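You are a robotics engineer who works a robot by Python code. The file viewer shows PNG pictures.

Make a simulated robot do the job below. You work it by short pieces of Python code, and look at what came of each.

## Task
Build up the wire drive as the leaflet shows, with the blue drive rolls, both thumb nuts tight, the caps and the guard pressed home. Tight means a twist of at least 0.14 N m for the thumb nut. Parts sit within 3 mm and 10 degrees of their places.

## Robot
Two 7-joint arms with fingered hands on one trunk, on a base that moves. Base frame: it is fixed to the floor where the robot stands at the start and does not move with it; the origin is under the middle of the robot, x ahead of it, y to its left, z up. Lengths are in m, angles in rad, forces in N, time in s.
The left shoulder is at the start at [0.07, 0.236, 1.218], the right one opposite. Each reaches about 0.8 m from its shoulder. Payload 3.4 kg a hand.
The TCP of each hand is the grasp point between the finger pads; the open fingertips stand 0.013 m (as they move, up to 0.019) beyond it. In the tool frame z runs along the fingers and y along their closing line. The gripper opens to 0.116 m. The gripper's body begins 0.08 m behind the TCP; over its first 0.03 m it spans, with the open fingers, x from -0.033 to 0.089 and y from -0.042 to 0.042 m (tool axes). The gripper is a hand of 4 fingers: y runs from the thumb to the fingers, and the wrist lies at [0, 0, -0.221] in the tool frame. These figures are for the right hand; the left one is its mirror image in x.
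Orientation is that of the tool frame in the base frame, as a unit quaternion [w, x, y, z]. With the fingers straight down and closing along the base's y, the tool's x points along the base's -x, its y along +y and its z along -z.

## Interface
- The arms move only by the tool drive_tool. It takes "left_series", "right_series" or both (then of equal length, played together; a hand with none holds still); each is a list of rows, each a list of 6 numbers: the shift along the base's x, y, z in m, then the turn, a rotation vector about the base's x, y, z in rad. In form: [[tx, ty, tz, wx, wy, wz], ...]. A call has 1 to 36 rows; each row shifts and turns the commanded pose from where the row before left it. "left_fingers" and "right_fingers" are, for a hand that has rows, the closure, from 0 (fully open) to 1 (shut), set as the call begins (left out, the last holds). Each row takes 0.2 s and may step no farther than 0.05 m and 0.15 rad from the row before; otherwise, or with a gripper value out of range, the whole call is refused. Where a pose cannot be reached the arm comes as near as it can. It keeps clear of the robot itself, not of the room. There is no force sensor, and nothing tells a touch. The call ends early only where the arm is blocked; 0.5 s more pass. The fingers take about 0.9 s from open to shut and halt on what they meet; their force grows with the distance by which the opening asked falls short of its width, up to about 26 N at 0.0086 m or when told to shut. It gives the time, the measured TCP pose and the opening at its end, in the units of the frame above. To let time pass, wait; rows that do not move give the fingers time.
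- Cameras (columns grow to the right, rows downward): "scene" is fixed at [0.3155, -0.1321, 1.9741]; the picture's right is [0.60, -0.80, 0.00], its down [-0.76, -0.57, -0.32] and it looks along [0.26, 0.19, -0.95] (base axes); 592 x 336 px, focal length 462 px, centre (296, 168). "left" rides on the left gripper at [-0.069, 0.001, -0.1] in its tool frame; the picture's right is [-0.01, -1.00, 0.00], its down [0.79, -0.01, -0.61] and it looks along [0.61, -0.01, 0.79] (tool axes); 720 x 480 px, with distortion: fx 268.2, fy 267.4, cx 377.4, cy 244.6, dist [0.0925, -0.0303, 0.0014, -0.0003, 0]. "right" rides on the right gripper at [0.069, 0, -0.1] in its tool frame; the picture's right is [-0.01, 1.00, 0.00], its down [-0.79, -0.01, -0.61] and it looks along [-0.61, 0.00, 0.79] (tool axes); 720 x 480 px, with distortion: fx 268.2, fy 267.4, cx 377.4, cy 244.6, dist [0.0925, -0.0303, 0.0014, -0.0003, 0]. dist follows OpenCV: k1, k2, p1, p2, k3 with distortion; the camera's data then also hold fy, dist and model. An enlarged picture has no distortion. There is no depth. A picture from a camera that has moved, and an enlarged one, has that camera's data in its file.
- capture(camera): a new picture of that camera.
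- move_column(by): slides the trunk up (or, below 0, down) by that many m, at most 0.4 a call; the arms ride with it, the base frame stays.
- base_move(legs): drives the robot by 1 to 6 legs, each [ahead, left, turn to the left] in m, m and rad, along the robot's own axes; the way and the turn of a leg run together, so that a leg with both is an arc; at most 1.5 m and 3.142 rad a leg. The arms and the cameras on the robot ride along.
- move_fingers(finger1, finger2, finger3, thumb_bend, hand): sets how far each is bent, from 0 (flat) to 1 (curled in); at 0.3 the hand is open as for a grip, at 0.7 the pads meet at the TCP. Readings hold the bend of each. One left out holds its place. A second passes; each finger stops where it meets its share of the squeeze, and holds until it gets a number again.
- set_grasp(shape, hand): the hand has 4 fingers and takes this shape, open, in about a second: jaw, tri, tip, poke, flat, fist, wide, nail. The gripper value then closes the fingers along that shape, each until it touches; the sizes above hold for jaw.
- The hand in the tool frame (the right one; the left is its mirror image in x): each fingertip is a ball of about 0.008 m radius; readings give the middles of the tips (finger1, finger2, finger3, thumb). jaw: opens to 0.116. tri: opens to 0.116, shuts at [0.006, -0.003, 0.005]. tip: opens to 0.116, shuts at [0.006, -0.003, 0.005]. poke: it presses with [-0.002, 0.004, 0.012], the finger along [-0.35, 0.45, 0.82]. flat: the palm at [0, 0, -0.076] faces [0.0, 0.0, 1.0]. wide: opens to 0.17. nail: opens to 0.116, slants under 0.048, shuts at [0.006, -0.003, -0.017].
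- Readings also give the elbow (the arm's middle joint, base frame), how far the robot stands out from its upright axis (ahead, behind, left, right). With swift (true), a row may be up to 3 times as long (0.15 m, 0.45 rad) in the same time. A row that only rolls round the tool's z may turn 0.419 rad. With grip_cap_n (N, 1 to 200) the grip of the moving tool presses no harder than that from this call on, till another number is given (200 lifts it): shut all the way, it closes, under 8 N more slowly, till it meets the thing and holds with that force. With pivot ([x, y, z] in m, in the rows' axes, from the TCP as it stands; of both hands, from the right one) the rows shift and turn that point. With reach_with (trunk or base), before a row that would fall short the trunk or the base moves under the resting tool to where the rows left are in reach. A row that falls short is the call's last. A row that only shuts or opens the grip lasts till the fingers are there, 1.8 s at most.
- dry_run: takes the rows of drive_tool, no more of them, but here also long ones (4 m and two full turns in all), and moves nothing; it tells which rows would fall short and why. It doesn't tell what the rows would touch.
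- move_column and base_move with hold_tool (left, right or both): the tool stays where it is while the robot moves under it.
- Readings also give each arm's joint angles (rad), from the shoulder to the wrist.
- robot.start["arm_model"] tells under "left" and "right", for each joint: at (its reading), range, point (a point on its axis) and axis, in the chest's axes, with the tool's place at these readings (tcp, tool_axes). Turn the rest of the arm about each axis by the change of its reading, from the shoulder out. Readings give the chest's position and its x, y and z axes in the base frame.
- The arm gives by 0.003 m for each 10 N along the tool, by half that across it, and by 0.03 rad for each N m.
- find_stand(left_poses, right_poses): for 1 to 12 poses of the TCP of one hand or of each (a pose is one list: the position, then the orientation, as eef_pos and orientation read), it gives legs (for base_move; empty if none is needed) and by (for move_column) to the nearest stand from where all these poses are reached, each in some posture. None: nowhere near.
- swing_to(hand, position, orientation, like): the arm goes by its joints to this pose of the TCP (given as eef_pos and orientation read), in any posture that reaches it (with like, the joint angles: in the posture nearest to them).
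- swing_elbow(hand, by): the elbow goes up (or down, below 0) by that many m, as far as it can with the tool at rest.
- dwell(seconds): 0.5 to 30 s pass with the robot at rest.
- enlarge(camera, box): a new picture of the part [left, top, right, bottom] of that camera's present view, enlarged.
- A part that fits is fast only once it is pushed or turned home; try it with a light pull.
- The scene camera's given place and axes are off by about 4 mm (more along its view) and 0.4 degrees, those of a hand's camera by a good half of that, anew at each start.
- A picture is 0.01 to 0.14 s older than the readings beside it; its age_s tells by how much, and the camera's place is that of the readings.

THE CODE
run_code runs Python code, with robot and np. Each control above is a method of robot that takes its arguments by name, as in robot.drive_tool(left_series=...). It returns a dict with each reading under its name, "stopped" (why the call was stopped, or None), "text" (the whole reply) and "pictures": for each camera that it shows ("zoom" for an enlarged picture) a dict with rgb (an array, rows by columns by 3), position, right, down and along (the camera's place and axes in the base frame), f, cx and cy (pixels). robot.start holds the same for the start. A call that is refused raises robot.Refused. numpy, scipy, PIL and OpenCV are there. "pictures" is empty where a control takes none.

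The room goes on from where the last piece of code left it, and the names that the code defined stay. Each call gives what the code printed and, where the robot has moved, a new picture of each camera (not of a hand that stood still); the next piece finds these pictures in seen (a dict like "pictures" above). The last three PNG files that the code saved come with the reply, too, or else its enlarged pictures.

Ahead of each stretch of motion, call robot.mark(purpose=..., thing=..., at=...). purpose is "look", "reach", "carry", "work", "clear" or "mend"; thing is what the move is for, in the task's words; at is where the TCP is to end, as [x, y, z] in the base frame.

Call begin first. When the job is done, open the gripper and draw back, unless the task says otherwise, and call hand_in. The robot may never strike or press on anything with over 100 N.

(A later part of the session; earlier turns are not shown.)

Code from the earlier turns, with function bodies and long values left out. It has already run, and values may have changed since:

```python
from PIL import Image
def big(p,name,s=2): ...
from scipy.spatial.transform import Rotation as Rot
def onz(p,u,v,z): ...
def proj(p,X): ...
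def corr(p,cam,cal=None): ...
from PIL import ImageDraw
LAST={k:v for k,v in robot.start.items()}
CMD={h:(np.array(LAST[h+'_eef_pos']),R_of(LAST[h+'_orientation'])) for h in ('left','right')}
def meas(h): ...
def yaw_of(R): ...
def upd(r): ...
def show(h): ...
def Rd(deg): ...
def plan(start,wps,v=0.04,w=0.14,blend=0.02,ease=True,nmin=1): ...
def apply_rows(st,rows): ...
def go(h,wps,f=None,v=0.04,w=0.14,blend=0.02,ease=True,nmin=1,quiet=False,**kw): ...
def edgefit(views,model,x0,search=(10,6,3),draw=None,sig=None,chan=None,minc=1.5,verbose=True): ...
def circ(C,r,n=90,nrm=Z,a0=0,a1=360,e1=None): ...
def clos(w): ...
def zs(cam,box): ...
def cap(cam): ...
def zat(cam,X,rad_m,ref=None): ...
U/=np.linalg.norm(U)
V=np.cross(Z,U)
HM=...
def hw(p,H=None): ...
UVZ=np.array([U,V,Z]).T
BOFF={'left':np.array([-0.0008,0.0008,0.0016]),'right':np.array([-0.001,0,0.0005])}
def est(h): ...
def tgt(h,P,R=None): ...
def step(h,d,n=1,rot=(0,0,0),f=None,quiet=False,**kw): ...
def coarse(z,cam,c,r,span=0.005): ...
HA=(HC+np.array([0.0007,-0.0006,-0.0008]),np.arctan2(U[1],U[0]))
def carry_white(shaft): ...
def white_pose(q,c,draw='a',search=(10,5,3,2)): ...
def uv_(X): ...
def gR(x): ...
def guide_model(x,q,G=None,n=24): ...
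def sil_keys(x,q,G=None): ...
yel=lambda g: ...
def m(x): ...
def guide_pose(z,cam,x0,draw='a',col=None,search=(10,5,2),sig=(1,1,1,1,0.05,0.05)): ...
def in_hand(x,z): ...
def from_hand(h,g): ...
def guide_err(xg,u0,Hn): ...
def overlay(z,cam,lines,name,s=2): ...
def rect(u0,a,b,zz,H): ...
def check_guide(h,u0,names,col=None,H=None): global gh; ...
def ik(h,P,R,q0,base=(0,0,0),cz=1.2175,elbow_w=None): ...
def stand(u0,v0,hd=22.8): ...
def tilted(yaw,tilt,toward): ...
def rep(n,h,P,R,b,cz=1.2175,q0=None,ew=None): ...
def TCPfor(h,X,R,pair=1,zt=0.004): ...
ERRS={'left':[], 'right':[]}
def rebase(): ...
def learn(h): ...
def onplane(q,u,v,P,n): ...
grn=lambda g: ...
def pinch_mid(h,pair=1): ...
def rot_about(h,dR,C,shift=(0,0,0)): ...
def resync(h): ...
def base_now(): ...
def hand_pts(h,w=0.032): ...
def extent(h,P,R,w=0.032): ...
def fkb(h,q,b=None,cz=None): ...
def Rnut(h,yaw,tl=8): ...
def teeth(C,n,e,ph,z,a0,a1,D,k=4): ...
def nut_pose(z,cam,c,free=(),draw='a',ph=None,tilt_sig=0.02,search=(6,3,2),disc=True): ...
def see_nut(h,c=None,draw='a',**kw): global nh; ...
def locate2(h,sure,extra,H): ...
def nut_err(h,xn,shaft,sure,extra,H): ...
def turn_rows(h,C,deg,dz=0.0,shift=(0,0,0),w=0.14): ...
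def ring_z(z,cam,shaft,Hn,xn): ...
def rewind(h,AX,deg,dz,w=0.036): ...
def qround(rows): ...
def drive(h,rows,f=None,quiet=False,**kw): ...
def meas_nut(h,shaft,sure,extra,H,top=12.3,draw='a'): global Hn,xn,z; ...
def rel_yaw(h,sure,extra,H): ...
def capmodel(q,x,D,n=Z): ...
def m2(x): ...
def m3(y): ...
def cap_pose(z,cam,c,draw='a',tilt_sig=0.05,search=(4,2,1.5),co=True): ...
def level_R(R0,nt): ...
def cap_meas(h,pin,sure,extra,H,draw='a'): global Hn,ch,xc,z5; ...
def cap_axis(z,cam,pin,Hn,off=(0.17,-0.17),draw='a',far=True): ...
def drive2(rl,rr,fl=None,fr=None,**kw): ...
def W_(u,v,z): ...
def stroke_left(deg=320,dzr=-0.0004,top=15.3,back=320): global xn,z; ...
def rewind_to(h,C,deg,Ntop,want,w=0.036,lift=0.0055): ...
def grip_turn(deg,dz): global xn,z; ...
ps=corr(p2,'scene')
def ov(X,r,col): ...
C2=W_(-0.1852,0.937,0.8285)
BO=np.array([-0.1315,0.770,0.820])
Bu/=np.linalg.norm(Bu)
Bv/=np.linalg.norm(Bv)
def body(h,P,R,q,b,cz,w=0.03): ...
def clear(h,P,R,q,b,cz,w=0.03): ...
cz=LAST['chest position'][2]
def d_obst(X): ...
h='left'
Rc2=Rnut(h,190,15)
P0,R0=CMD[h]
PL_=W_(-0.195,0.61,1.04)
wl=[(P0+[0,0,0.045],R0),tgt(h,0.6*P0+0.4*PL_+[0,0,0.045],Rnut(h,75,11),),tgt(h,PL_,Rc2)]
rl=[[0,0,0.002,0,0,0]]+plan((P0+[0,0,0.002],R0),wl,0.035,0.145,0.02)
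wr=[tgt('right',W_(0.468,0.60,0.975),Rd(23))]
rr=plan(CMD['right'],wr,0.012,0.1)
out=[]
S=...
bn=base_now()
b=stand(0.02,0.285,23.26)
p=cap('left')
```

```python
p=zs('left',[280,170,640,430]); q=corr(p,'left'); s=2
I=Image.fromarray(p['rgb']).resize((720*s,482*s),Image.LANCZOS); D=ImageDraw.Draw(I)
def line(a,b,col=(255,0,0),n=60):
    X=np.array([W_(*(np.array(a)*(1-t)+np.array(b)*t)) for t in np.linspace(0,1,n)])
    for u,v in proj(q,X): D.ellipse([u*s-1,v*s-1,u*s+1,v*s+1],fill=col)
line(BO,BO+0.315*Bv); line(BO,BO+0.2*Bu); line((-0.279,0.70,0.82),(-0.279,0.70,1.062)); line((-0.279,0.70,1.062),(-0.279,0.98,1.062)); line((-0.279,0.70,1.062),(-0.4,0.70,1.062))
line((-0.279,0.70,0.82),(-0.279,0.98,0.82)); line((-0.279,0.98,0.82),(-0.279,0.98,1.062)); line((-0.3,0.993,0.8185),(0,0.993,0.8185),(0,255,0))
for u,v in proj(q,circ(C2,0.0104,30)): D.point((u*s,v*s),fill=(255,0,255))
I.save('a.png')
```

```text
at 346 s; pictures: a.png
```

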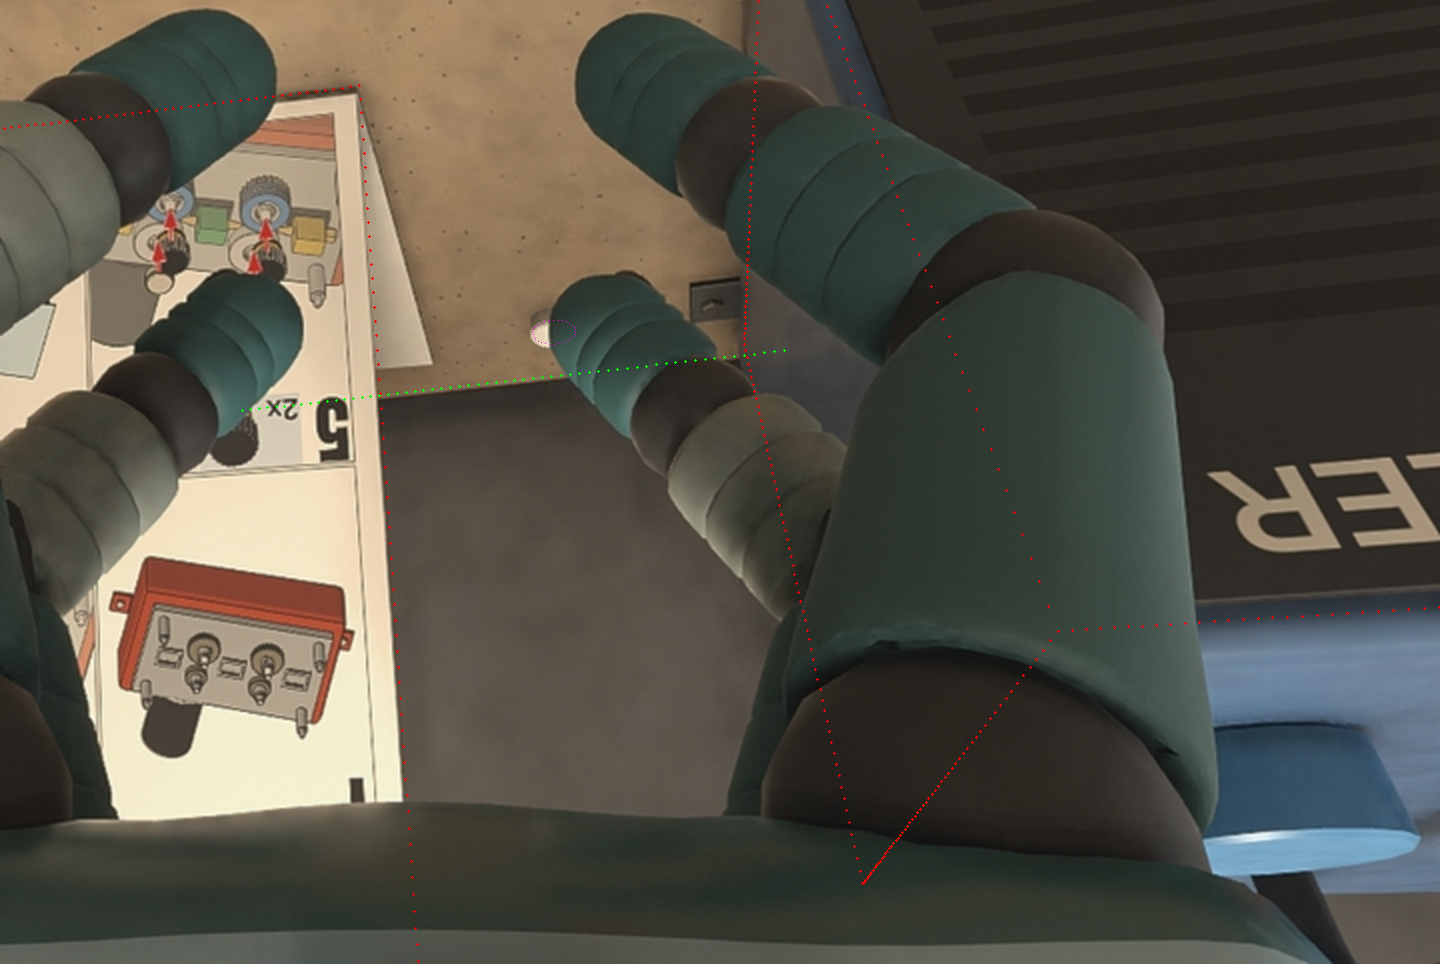

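```python
bn=base_now(); hd=np.array([np.cos(bn[2]),np.sin(bn[2]),0])
for a in (0.1,0.15,0.195):
    b=(bn[0]+a*hd[0],bn[1]+a*hd[1],bn[2])
    for hh in ('left','right'):
        P,R=est(hh); print(a,hh,clear(hh,P+a*hd,R,LAST[hh+'_joint angles'],b,cz,0.04))
before={hh:(est(hh),meas(hh)) for hh in ('left','right')}; b0=bn
r=upd(robot.base_move(legs=[[0.195,0,0]])); print(r['stopped'],[l for l in r['text'].split('\n') if 'bump' in l or 'short' in l])
bn=base_now(); print(bn,uv_(np.array([bn[0],bn[1],0])))
def rebase2(before,b0,b1):
    dR=Rot.from_euler('z',b1[2]-b0[2])
    for hh in ('left','right'):
        P,R=before[hh][0]; Pn=dR.apply(P-[b0[0],b0[1],0])+[b1[0],b1[1],0]; Pm,Rm=meas(hh); print(hh,'predicted minus read',((Pn-Pm)*1000).round(1),np.degrees((dR*R*Rm.inv()).as_rotvec()).round(2))
        CMD[hh]=((Pn+Pm)/2,Rot.from_rotvec((Rm*(dR*R).inv()).as_rotvec()*0.3)*dR*R); BOFF[hh]=np.zeros(3); ERRS[hh]=[np.zeros(3)]
rebase2(before,b0,bn); show('left'); show('right')
```

```text
0.1 left {'leaf': 143, 'cool': 15, 'knob': 46, 'wall': 248, 'foot': 213, 'rwall': 744}
0.1 right {'leaf': 155, 'cool': 680, 'knob': 706, 'wall': 238, 'foot': 197, 'rwall': 54}
0.15 left {'leaf': 102, 'cool': 14, 'knob': 38, 'wall': 198, 'foot': 202, 'rwall': 745}
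0.15 right {'leaf': 128, 'cool': 680, 'knob': 706, 'wall': 188, 'foot': 191, 'rwall': 54}
0.195 left {'leaf': 66, 'cool': 14, 'knob': 39, 'wall': 153, 'foot': 200, 'rwall': 745}
0.195 right {'leaf': 110, 'cool': 679, 'knob': 706, 'wall': 143, 'foot': 190, 'rwall': 54}
None []
(0.2572, 0.0903, 0.413) [0.0165 0.2721 0.    ]
left predicted minus read [-10.2  -0.4   1.6] [ 0.2  -0.22  0.24]
right predicted minus read [-7.1  2.3 -1.3] [ 0.05 -0.22  0.22]
t 348.6 left P [0.6657 0.4971 1.0384] yaw -169.8 err mm [ 5.0927  0.1759 -0.7875] rot deg [-0.14  0.15 -0.17] w 0.0341 stopped None
   q [1.77, 0.913, -1.573, 1.768, -1.574, 1.485, 2.201] elbow [0.3202, 0.593, 1.211]
   tips [[-0.0186, 0.0258, 0.0036], [0.0199, 0.0237, 0.0042], [0.0189, -0.0256, 0.0036], [-0.0178, -0.0246, 0.0047]] bend [0.59, 0.59, 0.58, 0.58]
t 348.6 right P [ 0.9146 -0.1189  0.9764] yaw 23.2 err mm [ 3.5747 -1.1403  0.6352] rot deg [-0.03  0.16 -0.15] w 0.0396 stopped None
   q [1.784, 1.134, -1.791, 1.306, -1.48, 1.569, 1.735] elbow [0.6394, -0.2587, 1.1955]
   tips [[0.0178, 0.0275, 0.005], [-0.0198, 0.0287, 0.0048], [-0.0197, -0.0287, 0.0055], [0.0185, -0.028, 0.005]] bend [0.56, 0.56, 0.56, 0.56]
at 349 s; pictures: scene, right, left
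```

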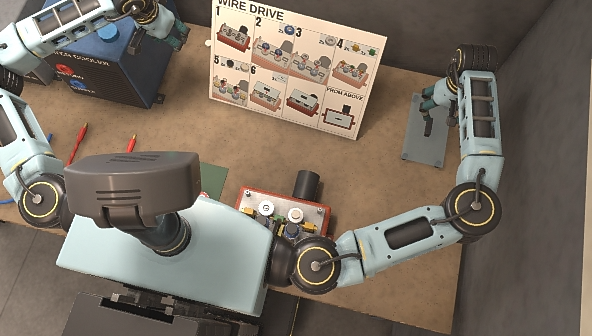

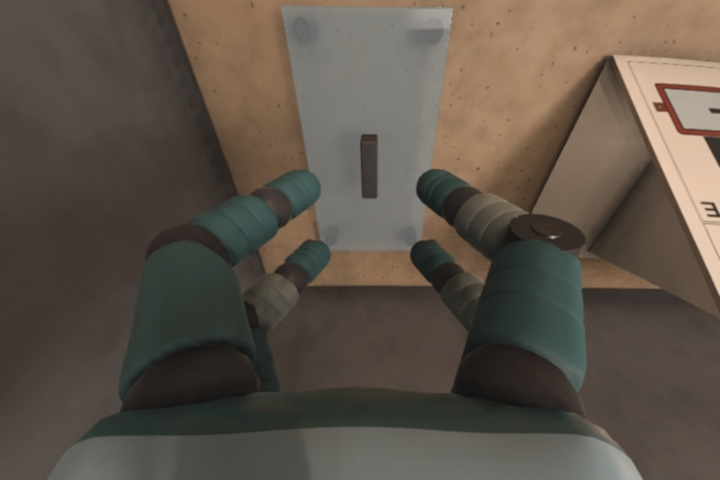

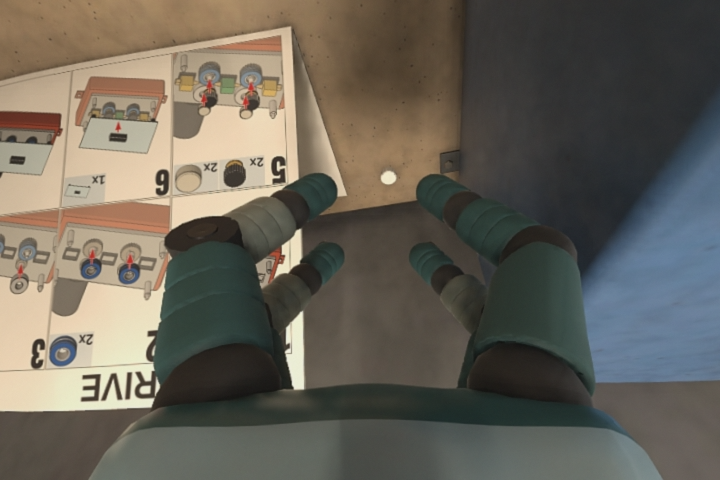

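```python
rebase()
print(LAST['text'])
h='left'
zc0=zat(h,C2,0.018); xc=cap_pose(zc0,h,C2,tilt_sig=0.003); print(uv_(xc[:3]), uv_(coarse(zc0,h,C2,0.0098,0.012)))
p=zs('left',[280,100,520,260]); q=corr(p,'left'); s=2
I=Image.fromarray(p['rgb']).resize((720*s,482*s),Image.LANCZOS); D=ImageDraw.Draw(I)
line(BO,BO+0.315*Bv); line((-0.279,0.70,0.82),(-0.279,0.98,0.82)); line((-0.279,0.98,0.82),(-0.279,0.98,1.062)); line((-0.3,0.993,0.8185),(0,0.993,0.8185),(0,255,0))
for u,v in proj(q,circ(C2,0.0104,30)): D.point((u*s,v*s),fill=(255,0,255))
I.save('b.png')
for hh in ('left','right'):
    P,R,Wp=fkb(hh,LAST[hh+'_joint angles']); print(hh,(P-meas(hh)[0])*1000)
```

```text
time: 348.6
left_eef_pos: [0.6657, 0.4971, 1.0384]
left_orientation: [-0.01, 0.988, 0.088, 0.128]
left_width: 0.0341
left_shape: tri
left_bend: [0.59, 0.59, 0.58, 0.58]
left_fingertips: [[-0.0186, 0.0258, 0.0036], [0.0199, 0.0237, 0.0042], [0.0189, -0.0256, 0.0036], [-0.0178, -0.0246, 0.0047]]
left_joint angles: [1.77, 0.913, -1.573, 1.768, -1.574, 1.485, 2.201]
left_elbow: [0.3202, 0.593, 1.211]
right_eef_pos: [0.9146, -0.1189, 0.9764]
right_orientation: [-0.002, -0.201, 0.98, 0.0]
right_width: 0.0396
right_shape: jaw
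right_bend: [0.56, 0.56, 0.56, 0.56]
right_fingertips: [[0.0178, 0.0275, 0.005], [-0.0198, 0.0287, 0.0048], [-0.0197, -0.0287, 0.0055], [0.0185, -0.028, 0.005]]
right_joint angles: [1.784, 1.134, -1.791, 1.306, -1.48, 1.569, 1.735]
right_elbow: [0.6394, -0.2587, 1.1955]
trunk travel left (down, up): [-0.68, 0.26]
robot x, y, heading: [0.2572, 0.0903, 0.413]
stands out: [0.568, 0.263, 0.499, 0.536]
chest position: [0.2639, 0.0924, 1.1733]
chest axes: [[0.9176, 0.3976, -0.0041], [-0.3976, 0.9176, 0.0006], [0.004, 0.0011, 1.0]]
edgefit n 230 inl 230 med 0.12
cap top [0.7948 0.5348 0.8288] tilt [0.2 0.1] in hand [ 76.01 -14.86 236.7 ]
[-0.1848  0.94    0.8288] [-0.1844  0.9399  0.8285]
left [-7.0599 -0.4438  1.1006]
right [-3.7783  2.2452  0.7554]
at 349 s; pictures: a.png, b.png
```

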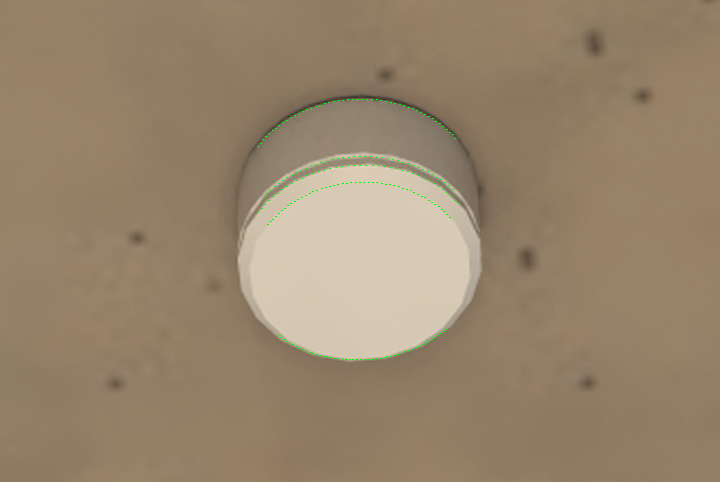

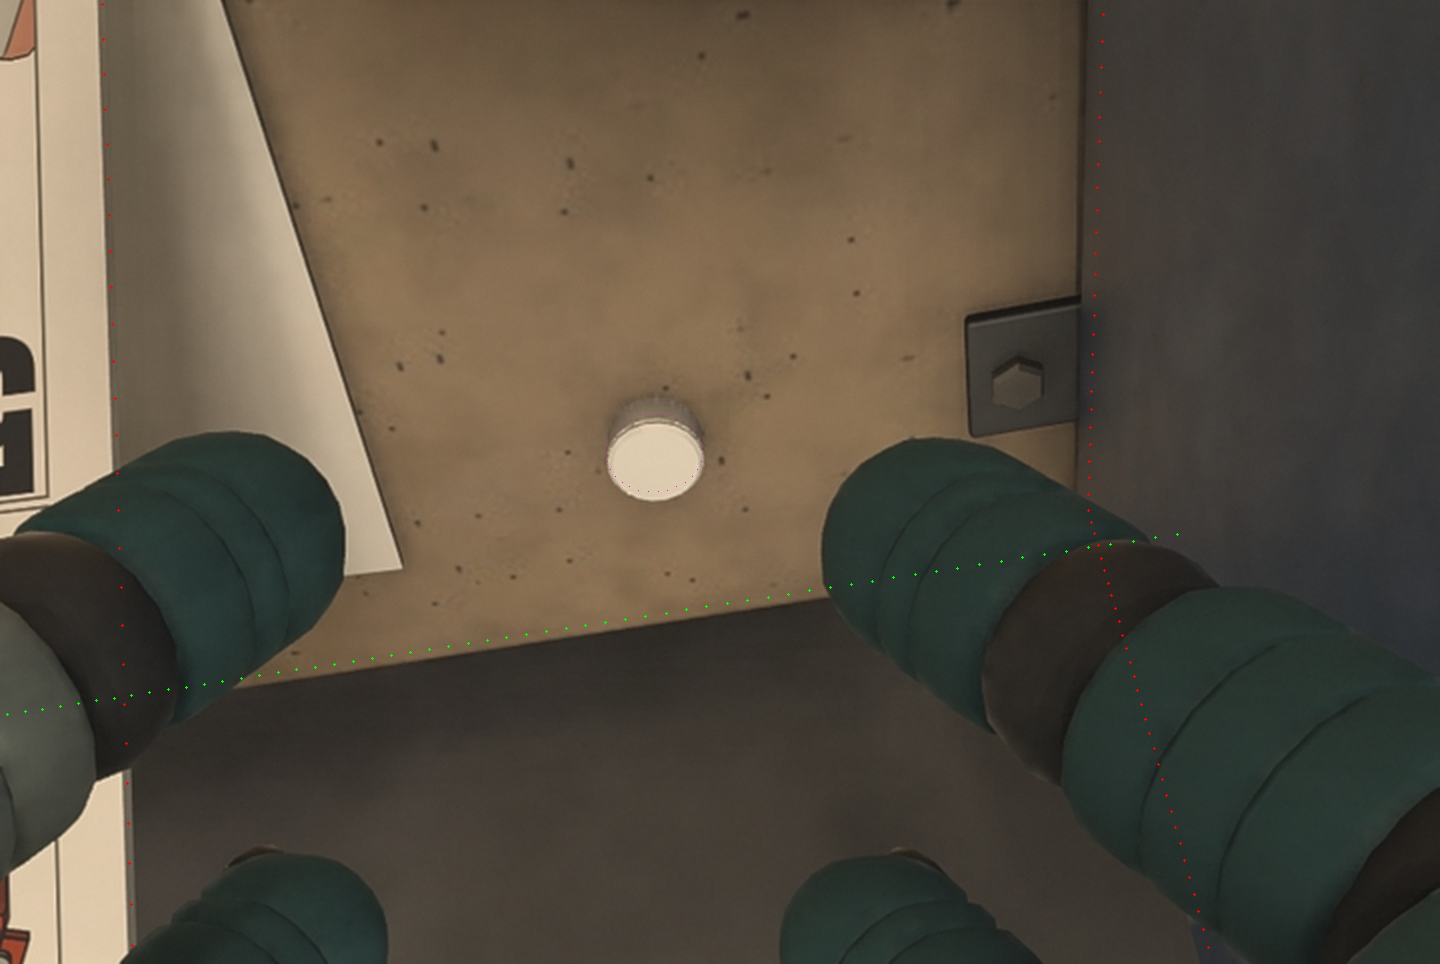

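```python
C2=xc[:3].copy()
BO=np.array([-0.1310,0.773,0.820])
def d_obst(X):
    Y=np.atleast_2d(X)@UVZ; out={}
    r=Y-BO; a=np.clip(r@Bu,0,0.421); b=np.clip(r@Bv,0,0.315); out['leaf']=np.linalg.norm(r-a[:,None]*Bu-b[:,None]*Bv,axis=1)-0.002
    def box(lo,hi): return np.linalg.norm(np.maximum(np.maximum(np.array(lo)-Y,Y-np.array(hi)),0),axis=1)
    out['cool']=box((-0.50,0.70,0.8),(-0.277,0.985,1.062)); out['knob']=np.minimum(box((-0.345,0.73,1.0),(-0.293,0.785,1.085)),box((-0.42,0.74,1.0),(-0.36,0.95,1.12)))
    out['wall']=0.996-Y[:,1]; out['foot']=box((-0.125,0.77,0.8),(0.3,0.968,0.826)); out['rwall']=0.615-Y[:,0]
    return out
def base_chest():
    c=LAST['chest position']; ax=LAST['chest axes'][0]; return (c[0]-0.0005,c[1]-0.001,float(np.arctan2(ax[1],ax[0])))
b=base_chest(); cz=LAST['chest position'][2]
for hh in ('left','right'):
    P,R,Wp=fkb(hh,LAST[hh+'_joint angles'],b); print(hh,(P-meas(hh)[0])*1000)
Rc2=Rnut(h,191,15); Pg=C2-Rc2.apply([-0.0175,0,0.010]); print(uv_(Pg))
def path_check(wps,q0,ew=None,w=0.028,v=0.02):
    rows=plan(CMD[h],wps,v,0.1,0.02); S=CMD[h]; q=list(q0)
    for r_ in rows:
        S=apply_rows(S,[r_]); q,ep,er,Wp=ik(h,S[0],S[1],q,b,cz,ew); c_=clear(h,S[0],S[1],q,b,cz,w)
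        print(uv_(S[0]).round(3),'q3 %.2f q4 %.2f err %.1f elbz %.3f'%(q[2],q[3],ep,Wp[3][2]),[c_[k] for k in ('leaf','cool','knob','wall')])
    return rows
wps=[(W_(-0.197,0.875,0.97),Rnut(h,198,15)),(W_(-0.193,0.925,0.90),Rnut(h,195,15)),(Pg+Rc2.apply([0,0,-0.03]),Rc2),(Pg,Rc2)]
rows=path_check(wps,LAST['left_joint angles'])
print()
q1,_,_,_=ik(h,*CMD[h],LAST['left_joint angles'],b,cz,0.12); print(q1.round(2))
rows=path_check(wps,q1)
```

```text
left [ 0.8096 -0.9998  1.1006]
right [1.5642 0.6562 0.7554]
[-0.1819  0.954   0.843 ]
[-0.2    0.812  1.033] q3 -1.58 q4 1.74 err 0.0 elbz 1.210 [65, 7, 24, 151]
[-0.199  0.825  1.02 ] q3 -1.60 q4 1.69 err 0.0 elbz 1.206 [52, 7, 29, 138]
[-0.199  0.838  1.007] q3 -1.61 q4 1.63 err 0.0 elbz 1.202 [38, 8, 37, 125]
[-0.198  0.852  0.993] q3 -1.62 q4 1.57 err 0.0 elbz 1.197 [24, 10, 44, 113]
[-0.197  0.865  0.98 ] q3 -1.64 q4 1.50 err 0.0 elbz 1.193 [12, 11, 47, 100]
[-0.197  0.877  0.966] q3 -1.64 q4 1.43 err 0.0 elbz 1.187 [3, 12, 51, 88]
[-0.196  0.889  0.951] q3 -1.65 q4 1.36 err 0.0 elbz 1.181 [8, 13, 42, 76]
[-0.195  0.899  0.936] q3 -1.66 q4 1.29 err 0.0 elbz 1.174 [5, 13, 33, 65]
[-0.194  0.91   0.921] q3 -1.66 q4 1.21 err 0.0 elbz 1.166 [14, 14, 22, 54]
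[-0.193  0.921  0.905] q3 -1.66 q4 1.12 err 0.0 elbz 1.159 [27, 15, 12, 43]
[-0.19   0.932  0.891] q3 -1.66 q4 1.01 err 0.0 elbz 1.150 [26, 17, 3, 31]
[-0.185  0.942  0.875] q3 -1.65 q4 0.89 err 0.0 elbz 1.141 [23, 11, -5, 21]
[-0.183  0.95   0.858] q3 -1.65 q4 0.78 err 0.0 elbz 1.132 [17, 2, -8, 13]
[-0.182  0.953  0.848] q3 -1.65 q4 0.71 err 0.0 elbz 1.126 [14, -4, -8, 10]
[-0.182  0.954  0.843] q3 -1.64 q4 0.68 err 0.0 elbz 1.123 [13, -5, -8, 9]

[ 2.25  0.81 -2.19  1.76 -1.28  1.19  2.15]
[-0.2    0.812  1.033] q3 -2.19 q4 1.74 err 0.0 elbz 1.289 [65, 7, 24, 151]
[-0.199  0.825  1.02 ] q3 -2.20 q4 1.69 err 0.0 elbz 1.286 [52, 7, 29, 138]
[-0.199  0.838  1.007] q3 -2.21 q4 1.63 err 0.0 elbz 1.281 [38, 8, 37, 125]
[-0.198  0.852  0.993] q3 -2.21 q4 1.57 err 0.0 elbz 1.275 [24, 10, 44, 113]
[-0.197  0.865  0.98 ] q3 -2.21 q4 1.50 err 0.0 elbz 1.268 [12, 11, 47, 100]
[-0.197  0.877  0.966] q3 -2.21 q4 1.43 err 0.0 elbz 1.260 [3, 12, 54, 88]
[-0.196  0.889  0.951] q3 -2.21 q4 1.36 err 0.0 elbz 1.250 [8, 13, 62, 76]
[-0.195  0.899  0.936] q3 -2.20 q4 1.29 err 0.0 elbz 1.239 [5, 13, 60, 65]
[-0.194  0.91   0.921] q3 -2.19 q4 1.21 err 0.0 elbz 1.227 [14, 14, 50, 54]
[-0.193  0.921  0.905] q3 -2.18 q4 1.12 err 0.0 elbz 1.214 [27, 15, 40, 43]
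[-0.19   0.932  0.891] q3 -2.16 q4 1.01 err 0.0 elbz 1.199 [26, 17, 31, 31]
[-0.185  0.942  0.875] q3 -2.14 q4 0.89 err 0.0 elbz 1.183 [23, 21, 23, 21]
[-0.183  0.95   0.858] q3 -2.12 q4 0.78 err 0.0 elbz 1.167 [17, 21, 16, 13]
[-0.182  0.953  0.848] q3 -2.11 q4 0.71 err 0.0 elbz 1.157 [14, 16, 12, 10]
[-0.182  0.954  0.843] q3 -2.11 q4 0.68 err 0.0 elbz 1.152 [13, 15, 10, 9]
at 349 s; pictures: none, as the robot has not moved
```

```python
robot.mark(purpose='reach',thing='cap',at=[float(v) for v in Pg])
r=upd(robot.swing_elbow(hand='left',by=0.095)); print(r['stopped']); show('left'); learn('left')
Pg=C2-Rc2.apply([-0.018,0.0005,0.0095])
wps=[tgt(h,W_(-0.2005,0.875,0.97),Rnut(h,199,15)),tgt(h,W_(-0.197,0.922,0.905),Rnut(h,196,15)),tgt(h,Pg+Rc2.apply([0,0,-0.028])-0.004*U,Rc2)]
b=base_chest(); cz=LAST['chest position'][2]
rows=path_check(wps,LAST['left_joint angles'],v=0.016)
print(robot.dry_run(left_series=qround(rows)+[[*(Pg-wps[-1][0]).tolist(),0,0,0]])['text'])
```

```text
None
t 350.1 left P [0.6639 0.4955 1.0382] yaw -169.8 err mm [-1.8 -1.6 -0.2] rot deg [ 0.02 -0.23 -0.  ] w 0.0341 stopped None
   q [2.335, 0.764, -2.299, 1.768, -1.215, 1.124, 2.135] elbow [0.3159, 0.5604, 1.3057]
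   tips [[-0.0186, 0.0258, 0.0036], [0.0199, 0.0237, 0.0042], [0.0189, -0.0256, 0.0036], [-0.0178, -0.0246, 0.0047]] bend [0.59, 0.59, 0.58, 0.58]
[-0.2    0.811  1.034] q3 -2.30 q4 1.74 err 0.0 elbz 1.305 [67, 7, 23, 152]
[-0.2    0.822  1.023] q3 -2.30 q4 1.69 err 0.0 elbz 1.302 [56, 6, 27, 141]
[-0.2    0.833  1.012] q3 -2.31 q4 1.65 err 0.0 elbz 1.298 [45, 7, 32, 130]
[-0.201  0.844  1.001] q3 -2.31 q4 1.60 err 0.0 elbz 1.293 [32, 7, 39, 120]
[-0.201  0.855  0.99 ] q3 -2.31 q4 1.54 err 0.0 elbz 1.287 [23, 7, 42, 109]
[-0.201  0.867  0.979] q3 -2.31 q4 1.48 err 0.0 elbz 1.281 [13, 8, 45, 98]
[-0.201  0.877  0.968] q3 -2.31 q4 1.43 err 0.0 elbz 1.273 [7, 8, 51, 88]
[-0.2    0.887  0.956] q3 -2.31 q4 1.37 err 0.0 elbz 1.265 [10, 9, 57, 79]
[-0.199  0.896  0.943] q3 -2.30 q4 1.31 err 0.0 elbz 1.255 [8, 9, 63, 69]
[-0.199  0.905  0.93 ] q3 -2.29 q4 1.24 err 0.0 elbz 1.245 [11, 10, 58, 60]
[-0.198  0.914  0.918] q3 -2.28 q4 1.17 err 0.0 elbz 1.233 [20, 10, 50, 51]
[-0.197  0.923  0.905] q3 -2.26 q4 1.09 err 0.0 elbz 1.221 [31, 11, 43, 41]
[-0.194  0.932  0.893] q3 -2.25 q4 1.00 err 0.0 elbz 1.208 [30, 13, 34, 32]
[-0.191  0.941  0.88 ] q3 -2.22 q4 0.90 err 0.0 elbz 1.193 [27, 16, 28, 22]
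[-0.189  0.947  0.873] q3 -2.21 q4 0.83 err 0.0 elbz 1.183 [26, 17, 24, 16]
[-0.188  0.949  0.87 ] q3 -2.20 q4 0.80 err 0.0 elbz 1.179 [24, 18, 23, 14]
every row is in reach
left fingertips at the last pose, as now bent (base frame): [[0.796, 0.508, 0.834], [0.832, 0.516, 0.844], [0.822, 0.564, 0.844], [0.787, 0.558, 0.833]]
at 350 s; pictures: scene
```

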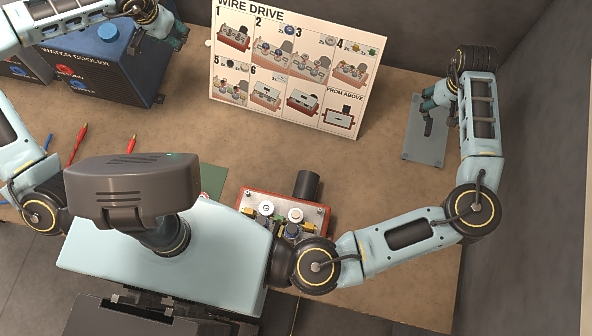

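```python
go(h,wps[:2],f=clos(0.030),v=0.018,blend=0.02); learn(h)
zc1=zat(h,C2,0.018); xc=cap_pose(zc1,h,C2,tilt_sig=0.003); print(uv_(xc[:3]))
b=base_chest(); cz=LAST['chest position'][2]; print(clear(h,*est(h),LAST['left_joint angles'],b,cz,0.03))
big(zs('scene',[90,0,260,110]),'b',2)
```

```text
t 353.0 left P [0.7722 0.538  0.9064] yaw -164.1 err mm [-2.2 -1.9  1.3] rot deg [ 0.25 -0.16 -0.09] w 0.0305 stopped None
   q [1.785, 0.463, -2.162, 1.119, -1.286, 0.986, 2.023] elbow [0.4209, 0.5293, 1.2136]
   tips [[-0.0185, 0.0238, 0.0049], [0.0192, 0.0234, 0.0033], [0.0191, -0.0223, 0.0047], [-0.0182, -0.0237, 0.0036]] bend [0.6, 0.6, 0.6, 0.59]
edgefit n 228 inl 223 med 0.18
cap top [0.795  0.5353 0.8287] tilt [0.1 0.1] in hand [-0.52  9.49 79.3 ]
[-0.1852  0.9404  0.8287]
{'leaf': 29, 'cool': 11, 'knob': 41, 'wall': 43, 'foot': 77, 'rwall': 745}
at 353 s; pictures: scene, left, a.png, b.png
```

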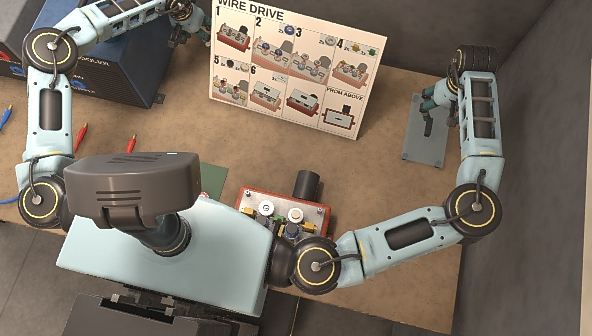

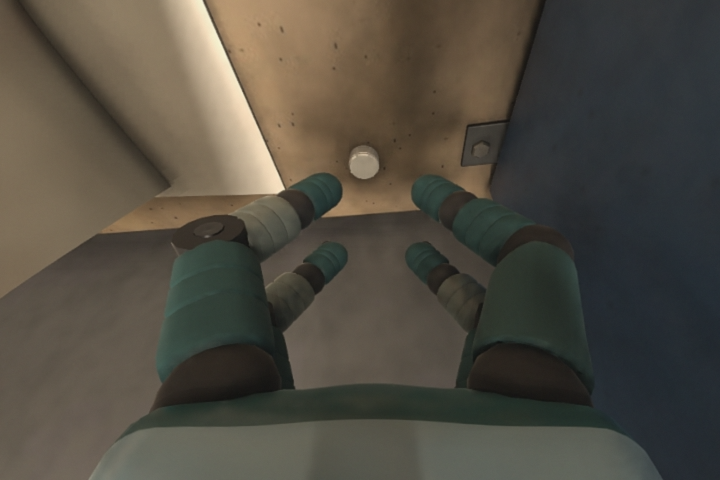

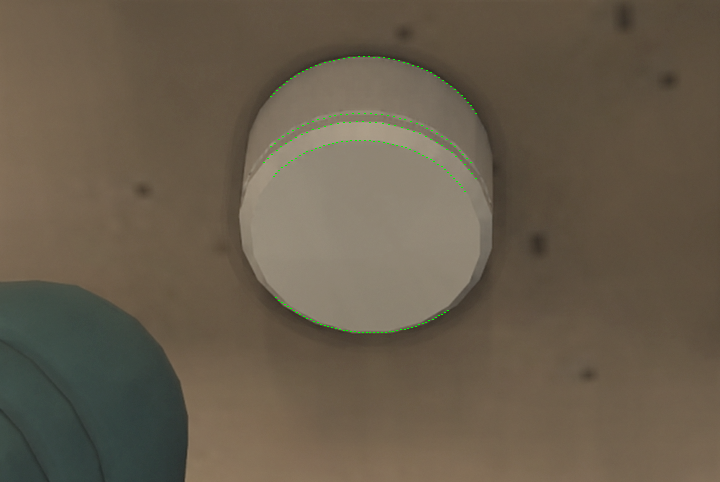

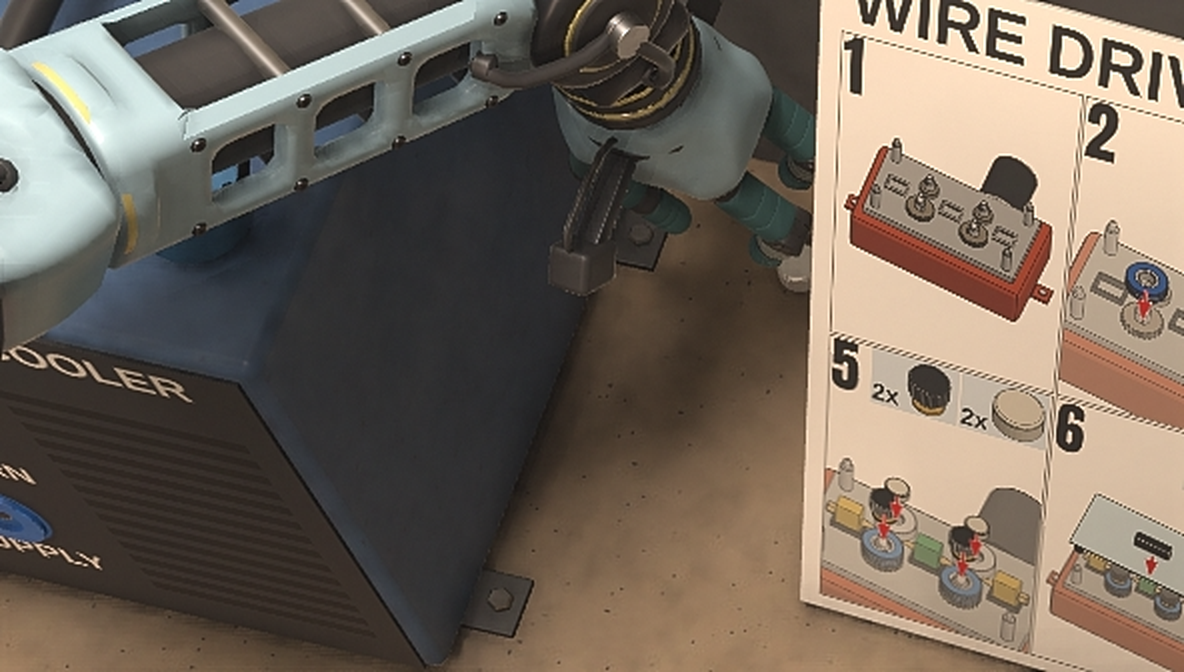

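```python
C2=xc[:3].copy(); Pg=C2-Rc2.apply([-0.018,0.0005,0.0098])
wps=[tgt(h,Pg+Rc2.apply([0,0,-0.02])-0.002*U,Rc2),tgt(h,Pg,Rc2)]
rows=path_check(wps,LAST['left_joint angles'],v=0.012)
drive(h,rows)
zc2=zat(h,C2,0.02); xc=cap_pose(zc2,h,C2,tilt_sig=0.003)
b=base_chest(); cz=LAST['chest position'][2]; print(clear(h,*est(h),LAST['left_joint angles'],b,cz,0.03))
```

```text
[-0.197  0.925  0.902] q3 -2.16 q4 1.08 err 0.0 elbz 1.209 [33, 11, 35, 39]
[-0.194  0.931  0.894] q3 -2.15 q4 1.03 err 0.0 elbz 1.201 [30, 13, 30, 33]
[-0.192  0.936  0.885] q3 -2.13 q4 0.97 err 0.0 elbz 1.193 [28, 15, 26, 28]
[-0.19   0.942  0.877] q3 -2.12 q4 0.90 err 0.0 elbz 1.184 [26, 17, 22, 22]
[-0.188  0.946  0.869] q3 -2.11 q4 0.84 err 0.0 elbz 1.175 [24, 18, 18, 17]
[-0.186  0.951  0.86 ] q3 -2.10 q4 0.77 err 0.0 elbz 1.166 [20, 20, 15, 12]
[-0.184  0.955  0.851] q3 -2.09 q4 0.70 err 0.0 elbz 1.157 [17, 16, 12, 8]
[-0.184  0.956  0.845] q3 -2.08 q4 0.66 err 0.0 elbz 1.151 [15, 15, 11, 7]
[-0.183  0.957  0.843] q3 -2.08 q4 0.64 err 0.0 elbz 1.149 [15, 14, 10, 6]
t 355.7 left P [0.8102 0.5382 0.8431] yaw -168.8 err mm [-0.6 -1.6  0.6] rot deg [ 0.04 -0.12  0.23] w 0.0305 stopped None
   q [1.529, 0.244, -2.079, 0.649, -1.215, 0.967, 1.724] elbow [0.458, 0.4822, 1.1493]
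   tips [[-0.0185, 0.0238, 0.0049], [0.0192, 0.0234, 0.0033], [0.0191, -0.0223, 0.0047], [-0.0182, -0.0237, 0.0036]] bend [0.6, 0.6, 0.6, 0.59]
edgefit n 229 inl 219 med 0.19
cap top [0.7927 0.5341 0.8293] tilt [0.2 0.2] in hand [-20.3    1.2    8.62]
{'leaf': 14, 'cool': 16, 'knob': 13, 'wall': 8, 'foot': 25, 'rwall': 731}
at 356 s; pictures: scene, left, a.png
```

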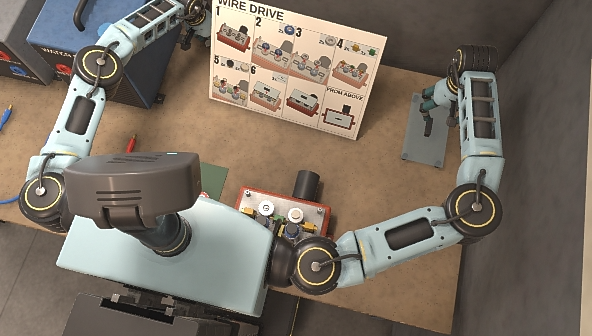

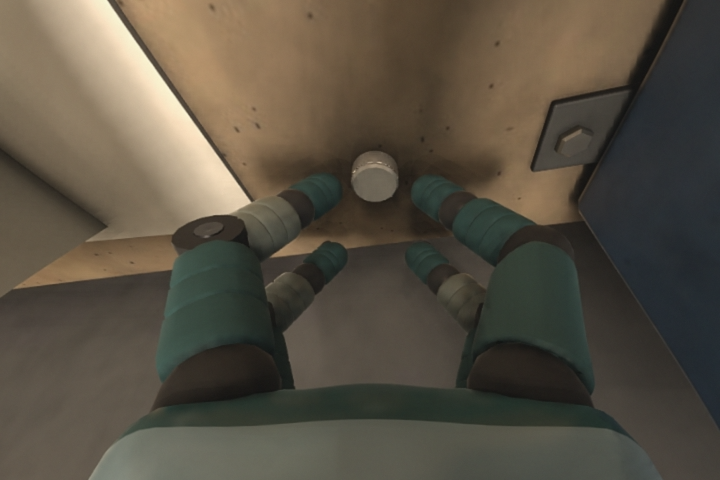

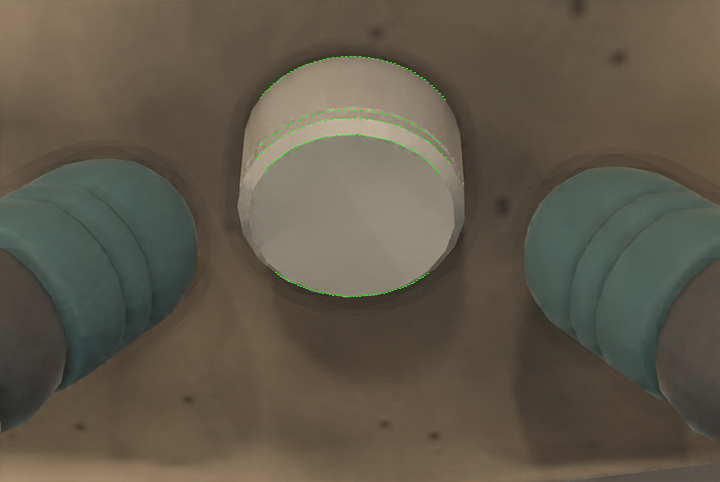

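```python
def fit_tips(z,cam,guess,draw='a'):
    q=corr(z,cam); P,R=z['tcp']; out=[]
    for g in guess:
        X0=P+R.apply(g); inw=R.apply([0,-np.sign(g[1]),0])
        def m(x):
            X=P+R.apply([x[0],x[1],g[2]]); n=X-q['position']; d=np.linalg.norm(n); n/=d
            return [(circ(X,0.008/np.sqrt(1-(0.008/d)**2),70,n,-75,75,inw),0)]
        x=edgefit([q],m,g[:2],search=(14,6,3),minc=0.5,draw=draw); out.append(np.r_[x,g[2]]*1000)
    print('tips',np.round(out,2)); return np.array(out)
tp=fit_tips(zc2,h,[np.array([-0.019,0.0235,0.0043]),np.array([-0.019,-0.0235,0.0043])])
```

```text
edgefit n 70 inl 57 med 0.69
edgefit n 70 inl 60 med 0.5
tips [[-19.51  22.9    4.3 ]
 [-19.17 -22.31   4.3 ]]
at 356 s; pictures: a.png
```

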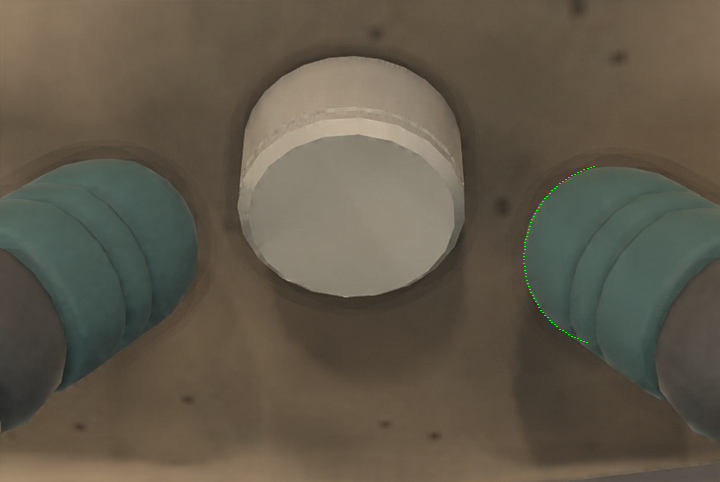

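```python
d=Rc2.apply([-0.0022,0.0008,-0.0008]); print(d)
step(h,d)
zc2=zat(h,C2,0.02); xc=cap_pose(zc2,h,xc[:3],tilt_sig=0.003)
P,R=zc2['tcp']; e=R.inv().apply(xc[:3]-P)*1000-[-18.2,0.4,9.5]; print(e)
```

```text
[-0.0021 -0.0012  0.0002]
t 356.4 left P [0.8074 0.5369 0.8433] yaw -168.7 err mm [-1.3 -1.7  0.6] rot deg [ 0.16 -0.24  0.25] w 0.0305 stopped None
   q [1.545, 0.269, -2.089, 0.707, -1.227, 0.953, 1.756] elbow [0.4598, 0.484, 1.1528]
   tips [[-0.0185, 0.0238, 0.0049], [0.0192, 0.0234, 0.0033], [0.0191, -0.0223, 0.0047], [-0.0182, -0.0237, 0.0036]] bend [0.6, 0.6, 0.6, 0.59]
edgefit n 229 inl 222 med 0.17
cap top [0.7941 0.5345 0.8292] tilt [0.2 0.2] in hand [-16.71   0.33   9.86]
[ 1.4922 -0.072   0.3582]
at 356 s; pictures: scene, left, a.png
```

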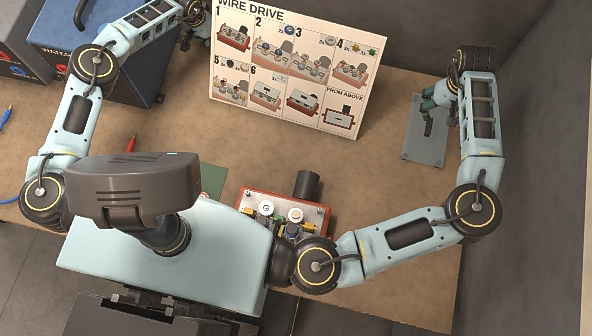

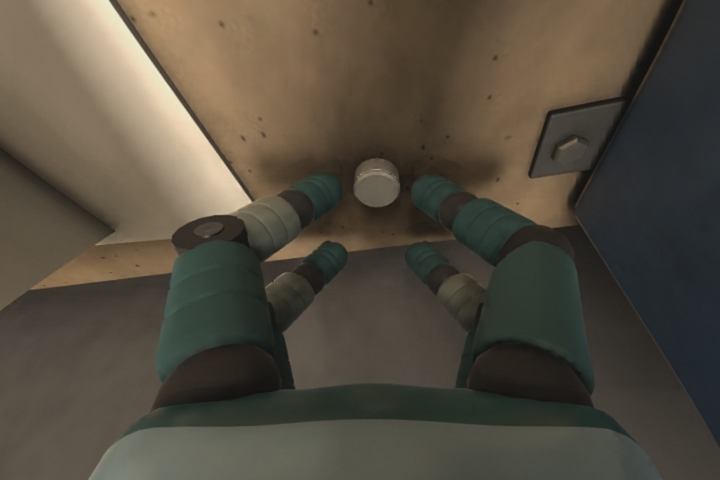

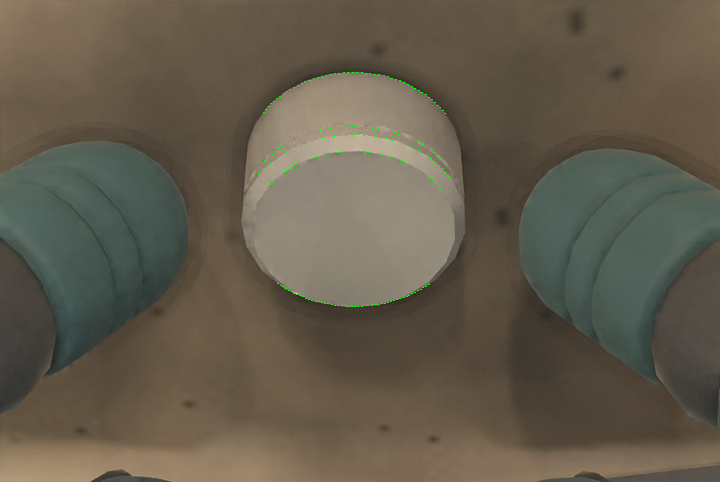

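```python
d=Rc2.apply([0.0010,0.0,0.0003])
step(h,d,quiet=True)
zc2=zat(h,C2,0.02); xc=cap_pose(zc2,h,xc[:3],tilt_sig=0.003,draw='b')
P,R=zc2['tcp']; e=R.inv().apply(xc[:3]-P)*1000-[-18.5,0.4,9.4]; print(e); assert np.all(np.abs(e)<1.3)
drive(h,[[0]*6]*3,f=clos(0.0),grip_cap_n=9)
zc3=zat(h,C2,0.02); xc=cap_pose(zc3,h,xc[:3])
```

```text
edgefit n 230 inl 227 med 0.15
cap top [0.7937 0.5341 0.8302] tilt [0.1 0.1] in hand [-17.91   0.71   8.46]
[ 0.5866  0.308  -0.9382]
t 358.7 left P [0.8088 0.5375 0.8439] yaw -168.7 err mm [-0.9 -1.3  1.2] rot deg [ 0.27 -0.23  0.27] w 0.0099 stopped None
   q [1.539, 0.262, -2.084, 0.688, -1.222, 0.958, 1.744] elbow [0.4594, 0.4858, 1.1536]
   tips [[-0.0188, 0.0137, 0.0046], [0.0191, 0.0076, 0.0044], [0.0189, -0.0057, 0.005], [-0.0179, -0.017, 0.0058]] bend [0.65, 0.7, 0.71, 0.64]
edgefit n 229 inl 221 med 0.14
cap top [0.7935 0.5357 0.8292] tilt [0.2 0.1] in hand [-18.05  -0.94   9.49]
at 359 s; pictures: scene, left, b.png, a.png
```

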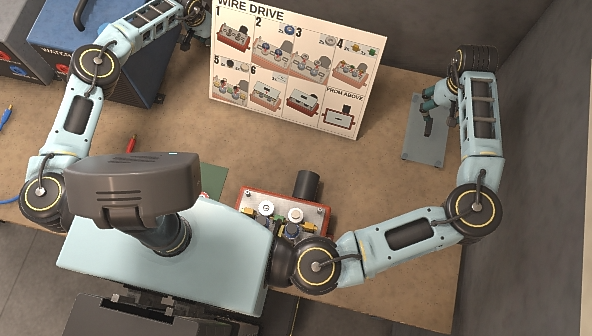

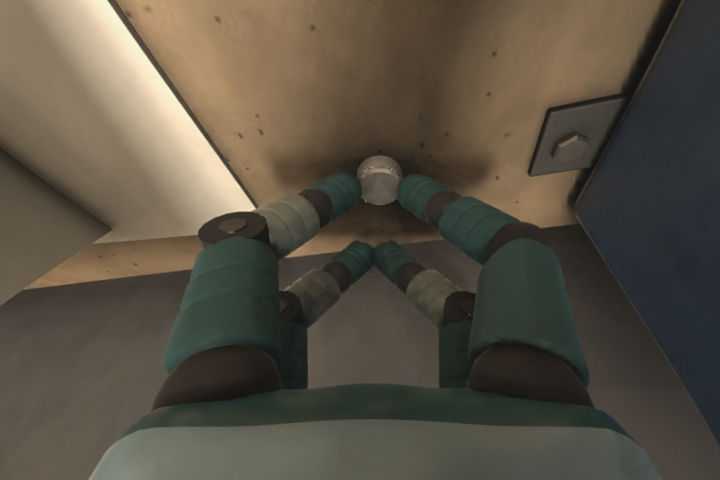

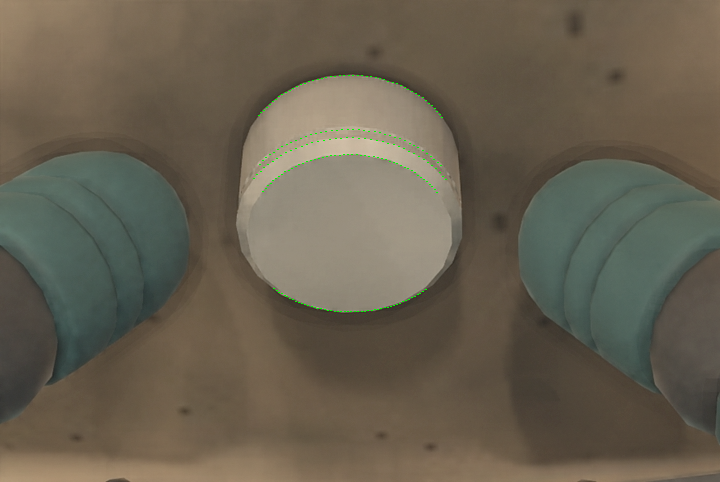

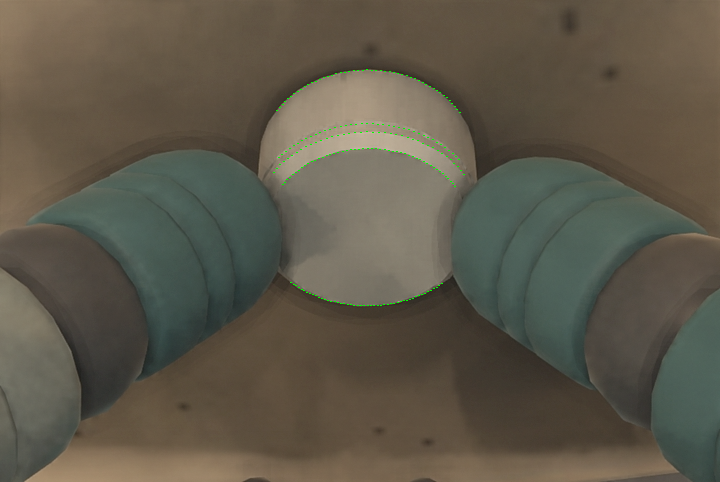

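```python
def tipgap(h):
    t=np.array(LAST[h+'_fingertips']); return (t[0,1]-t[3,1])*1000
drive(h,[[0,0,0.0004,0,0,0],[0,0,0.0004,0,0,0],[0,0,0.0003,0,0,0],[0]*6])
zc3=zat(h,C2,0.02); xc=cap_pose(zc3,h,xc[:3]); print(tipgap(h))
```

```text
t 360.0 left P [0.8077 0.5384 0.845 ] yaw -168.7 err mm [-2.  -0.4  1.2] rot deg [ 0.27 -0.23  0.27] w 0.0081 stopped None
   q [1.541, 0.26, -2.082, 0.682, -1.22, 0.965, 1.742] elbow [0.4598, 0.4833, 1.1534]
   tips [[-0.0193, 0.0068, 0.0027], [0.0186, 0.0066, 0.0043], [0.0188, -0.0039, 0.0046], [-0.0181, -0.0132, 0.0033]] bend [0.71, 0.71, 0.72, 0.65]
edgefit n 223 inl 210 med 0.19
cap top [0.7942 0.5374 0.8284] tilt [0.1 0.2] in hand [-17.62  -2.47  11.62]
20.0
at 360 s; pictures: scene, a.png
```

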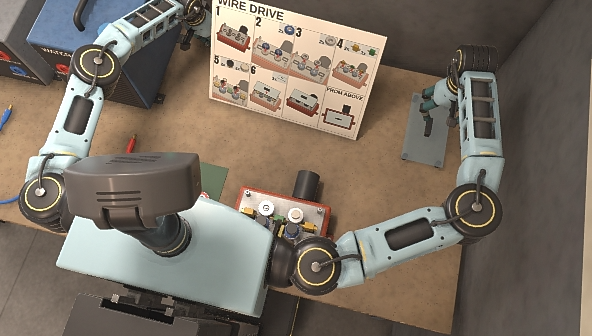

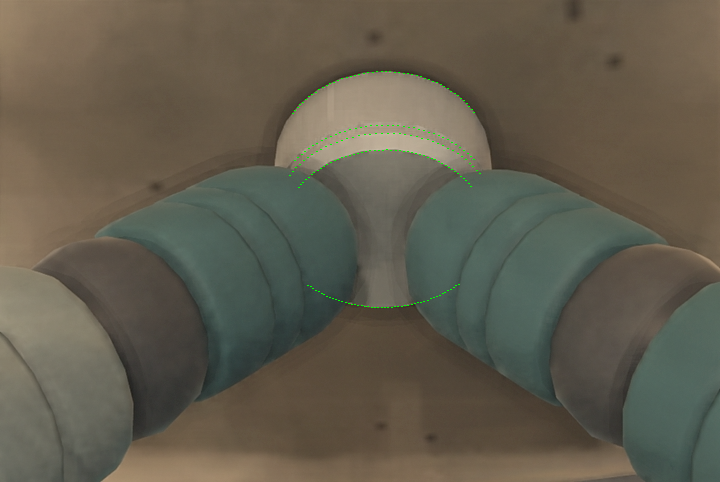

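```python
robot.mark(purpose='carry',thing='cap',at=[float(v) for v in hw(HM['PL'],HA)+[0.019,0,0.014]])
P,R=zc3['tcp']; chL=R.inv().apply(xc[:3]-P)
d=-0.001*V
drive(h,[[0,0,0.0015,0,0,0],[d[0],d[1],0.003,0,0,0],[d[0],d[1],0.004,0,0,0],[d[0],d[1],0.002,0,0,0]])
P,R=est(h); zc4=zat(h,P+R.apply(chL),0.02); xc=cap_pose(zc4,h,P+R.apply(chL)); print(tipgap(h))
```

```text
t 361.3 left P [0.8056 0.5363 0.8527] yaw -168.7 err mm [-1.3 -1.3 -1.6] rot deg [ 0.27 -0.23  0.27] w 0.0082 stopped None
   q [1.576, 0.29, -2.093, 0.754, -1.232, 0.963, 1.778] elbow [0.4553, 0.4899, 1.1618]
   tips [[-0.0193, 0.0068, 0.0027], [0.0186, 0.0066, 0.0043], [0.0188, -0.0039, 0.0046], [-0.0181, -0.0132, 0.0033]] bend [0.71, 0.71, 0.72, 0.65]
edgefit n 224 inl 215 med 0.2
cap top [0.7912 0.5361 0.8389] tilt [-3.9 -1. ] in hand [-17.75  -2.4   11.55]
20.0
at 361 s; pictures: scene, left, a.png
```

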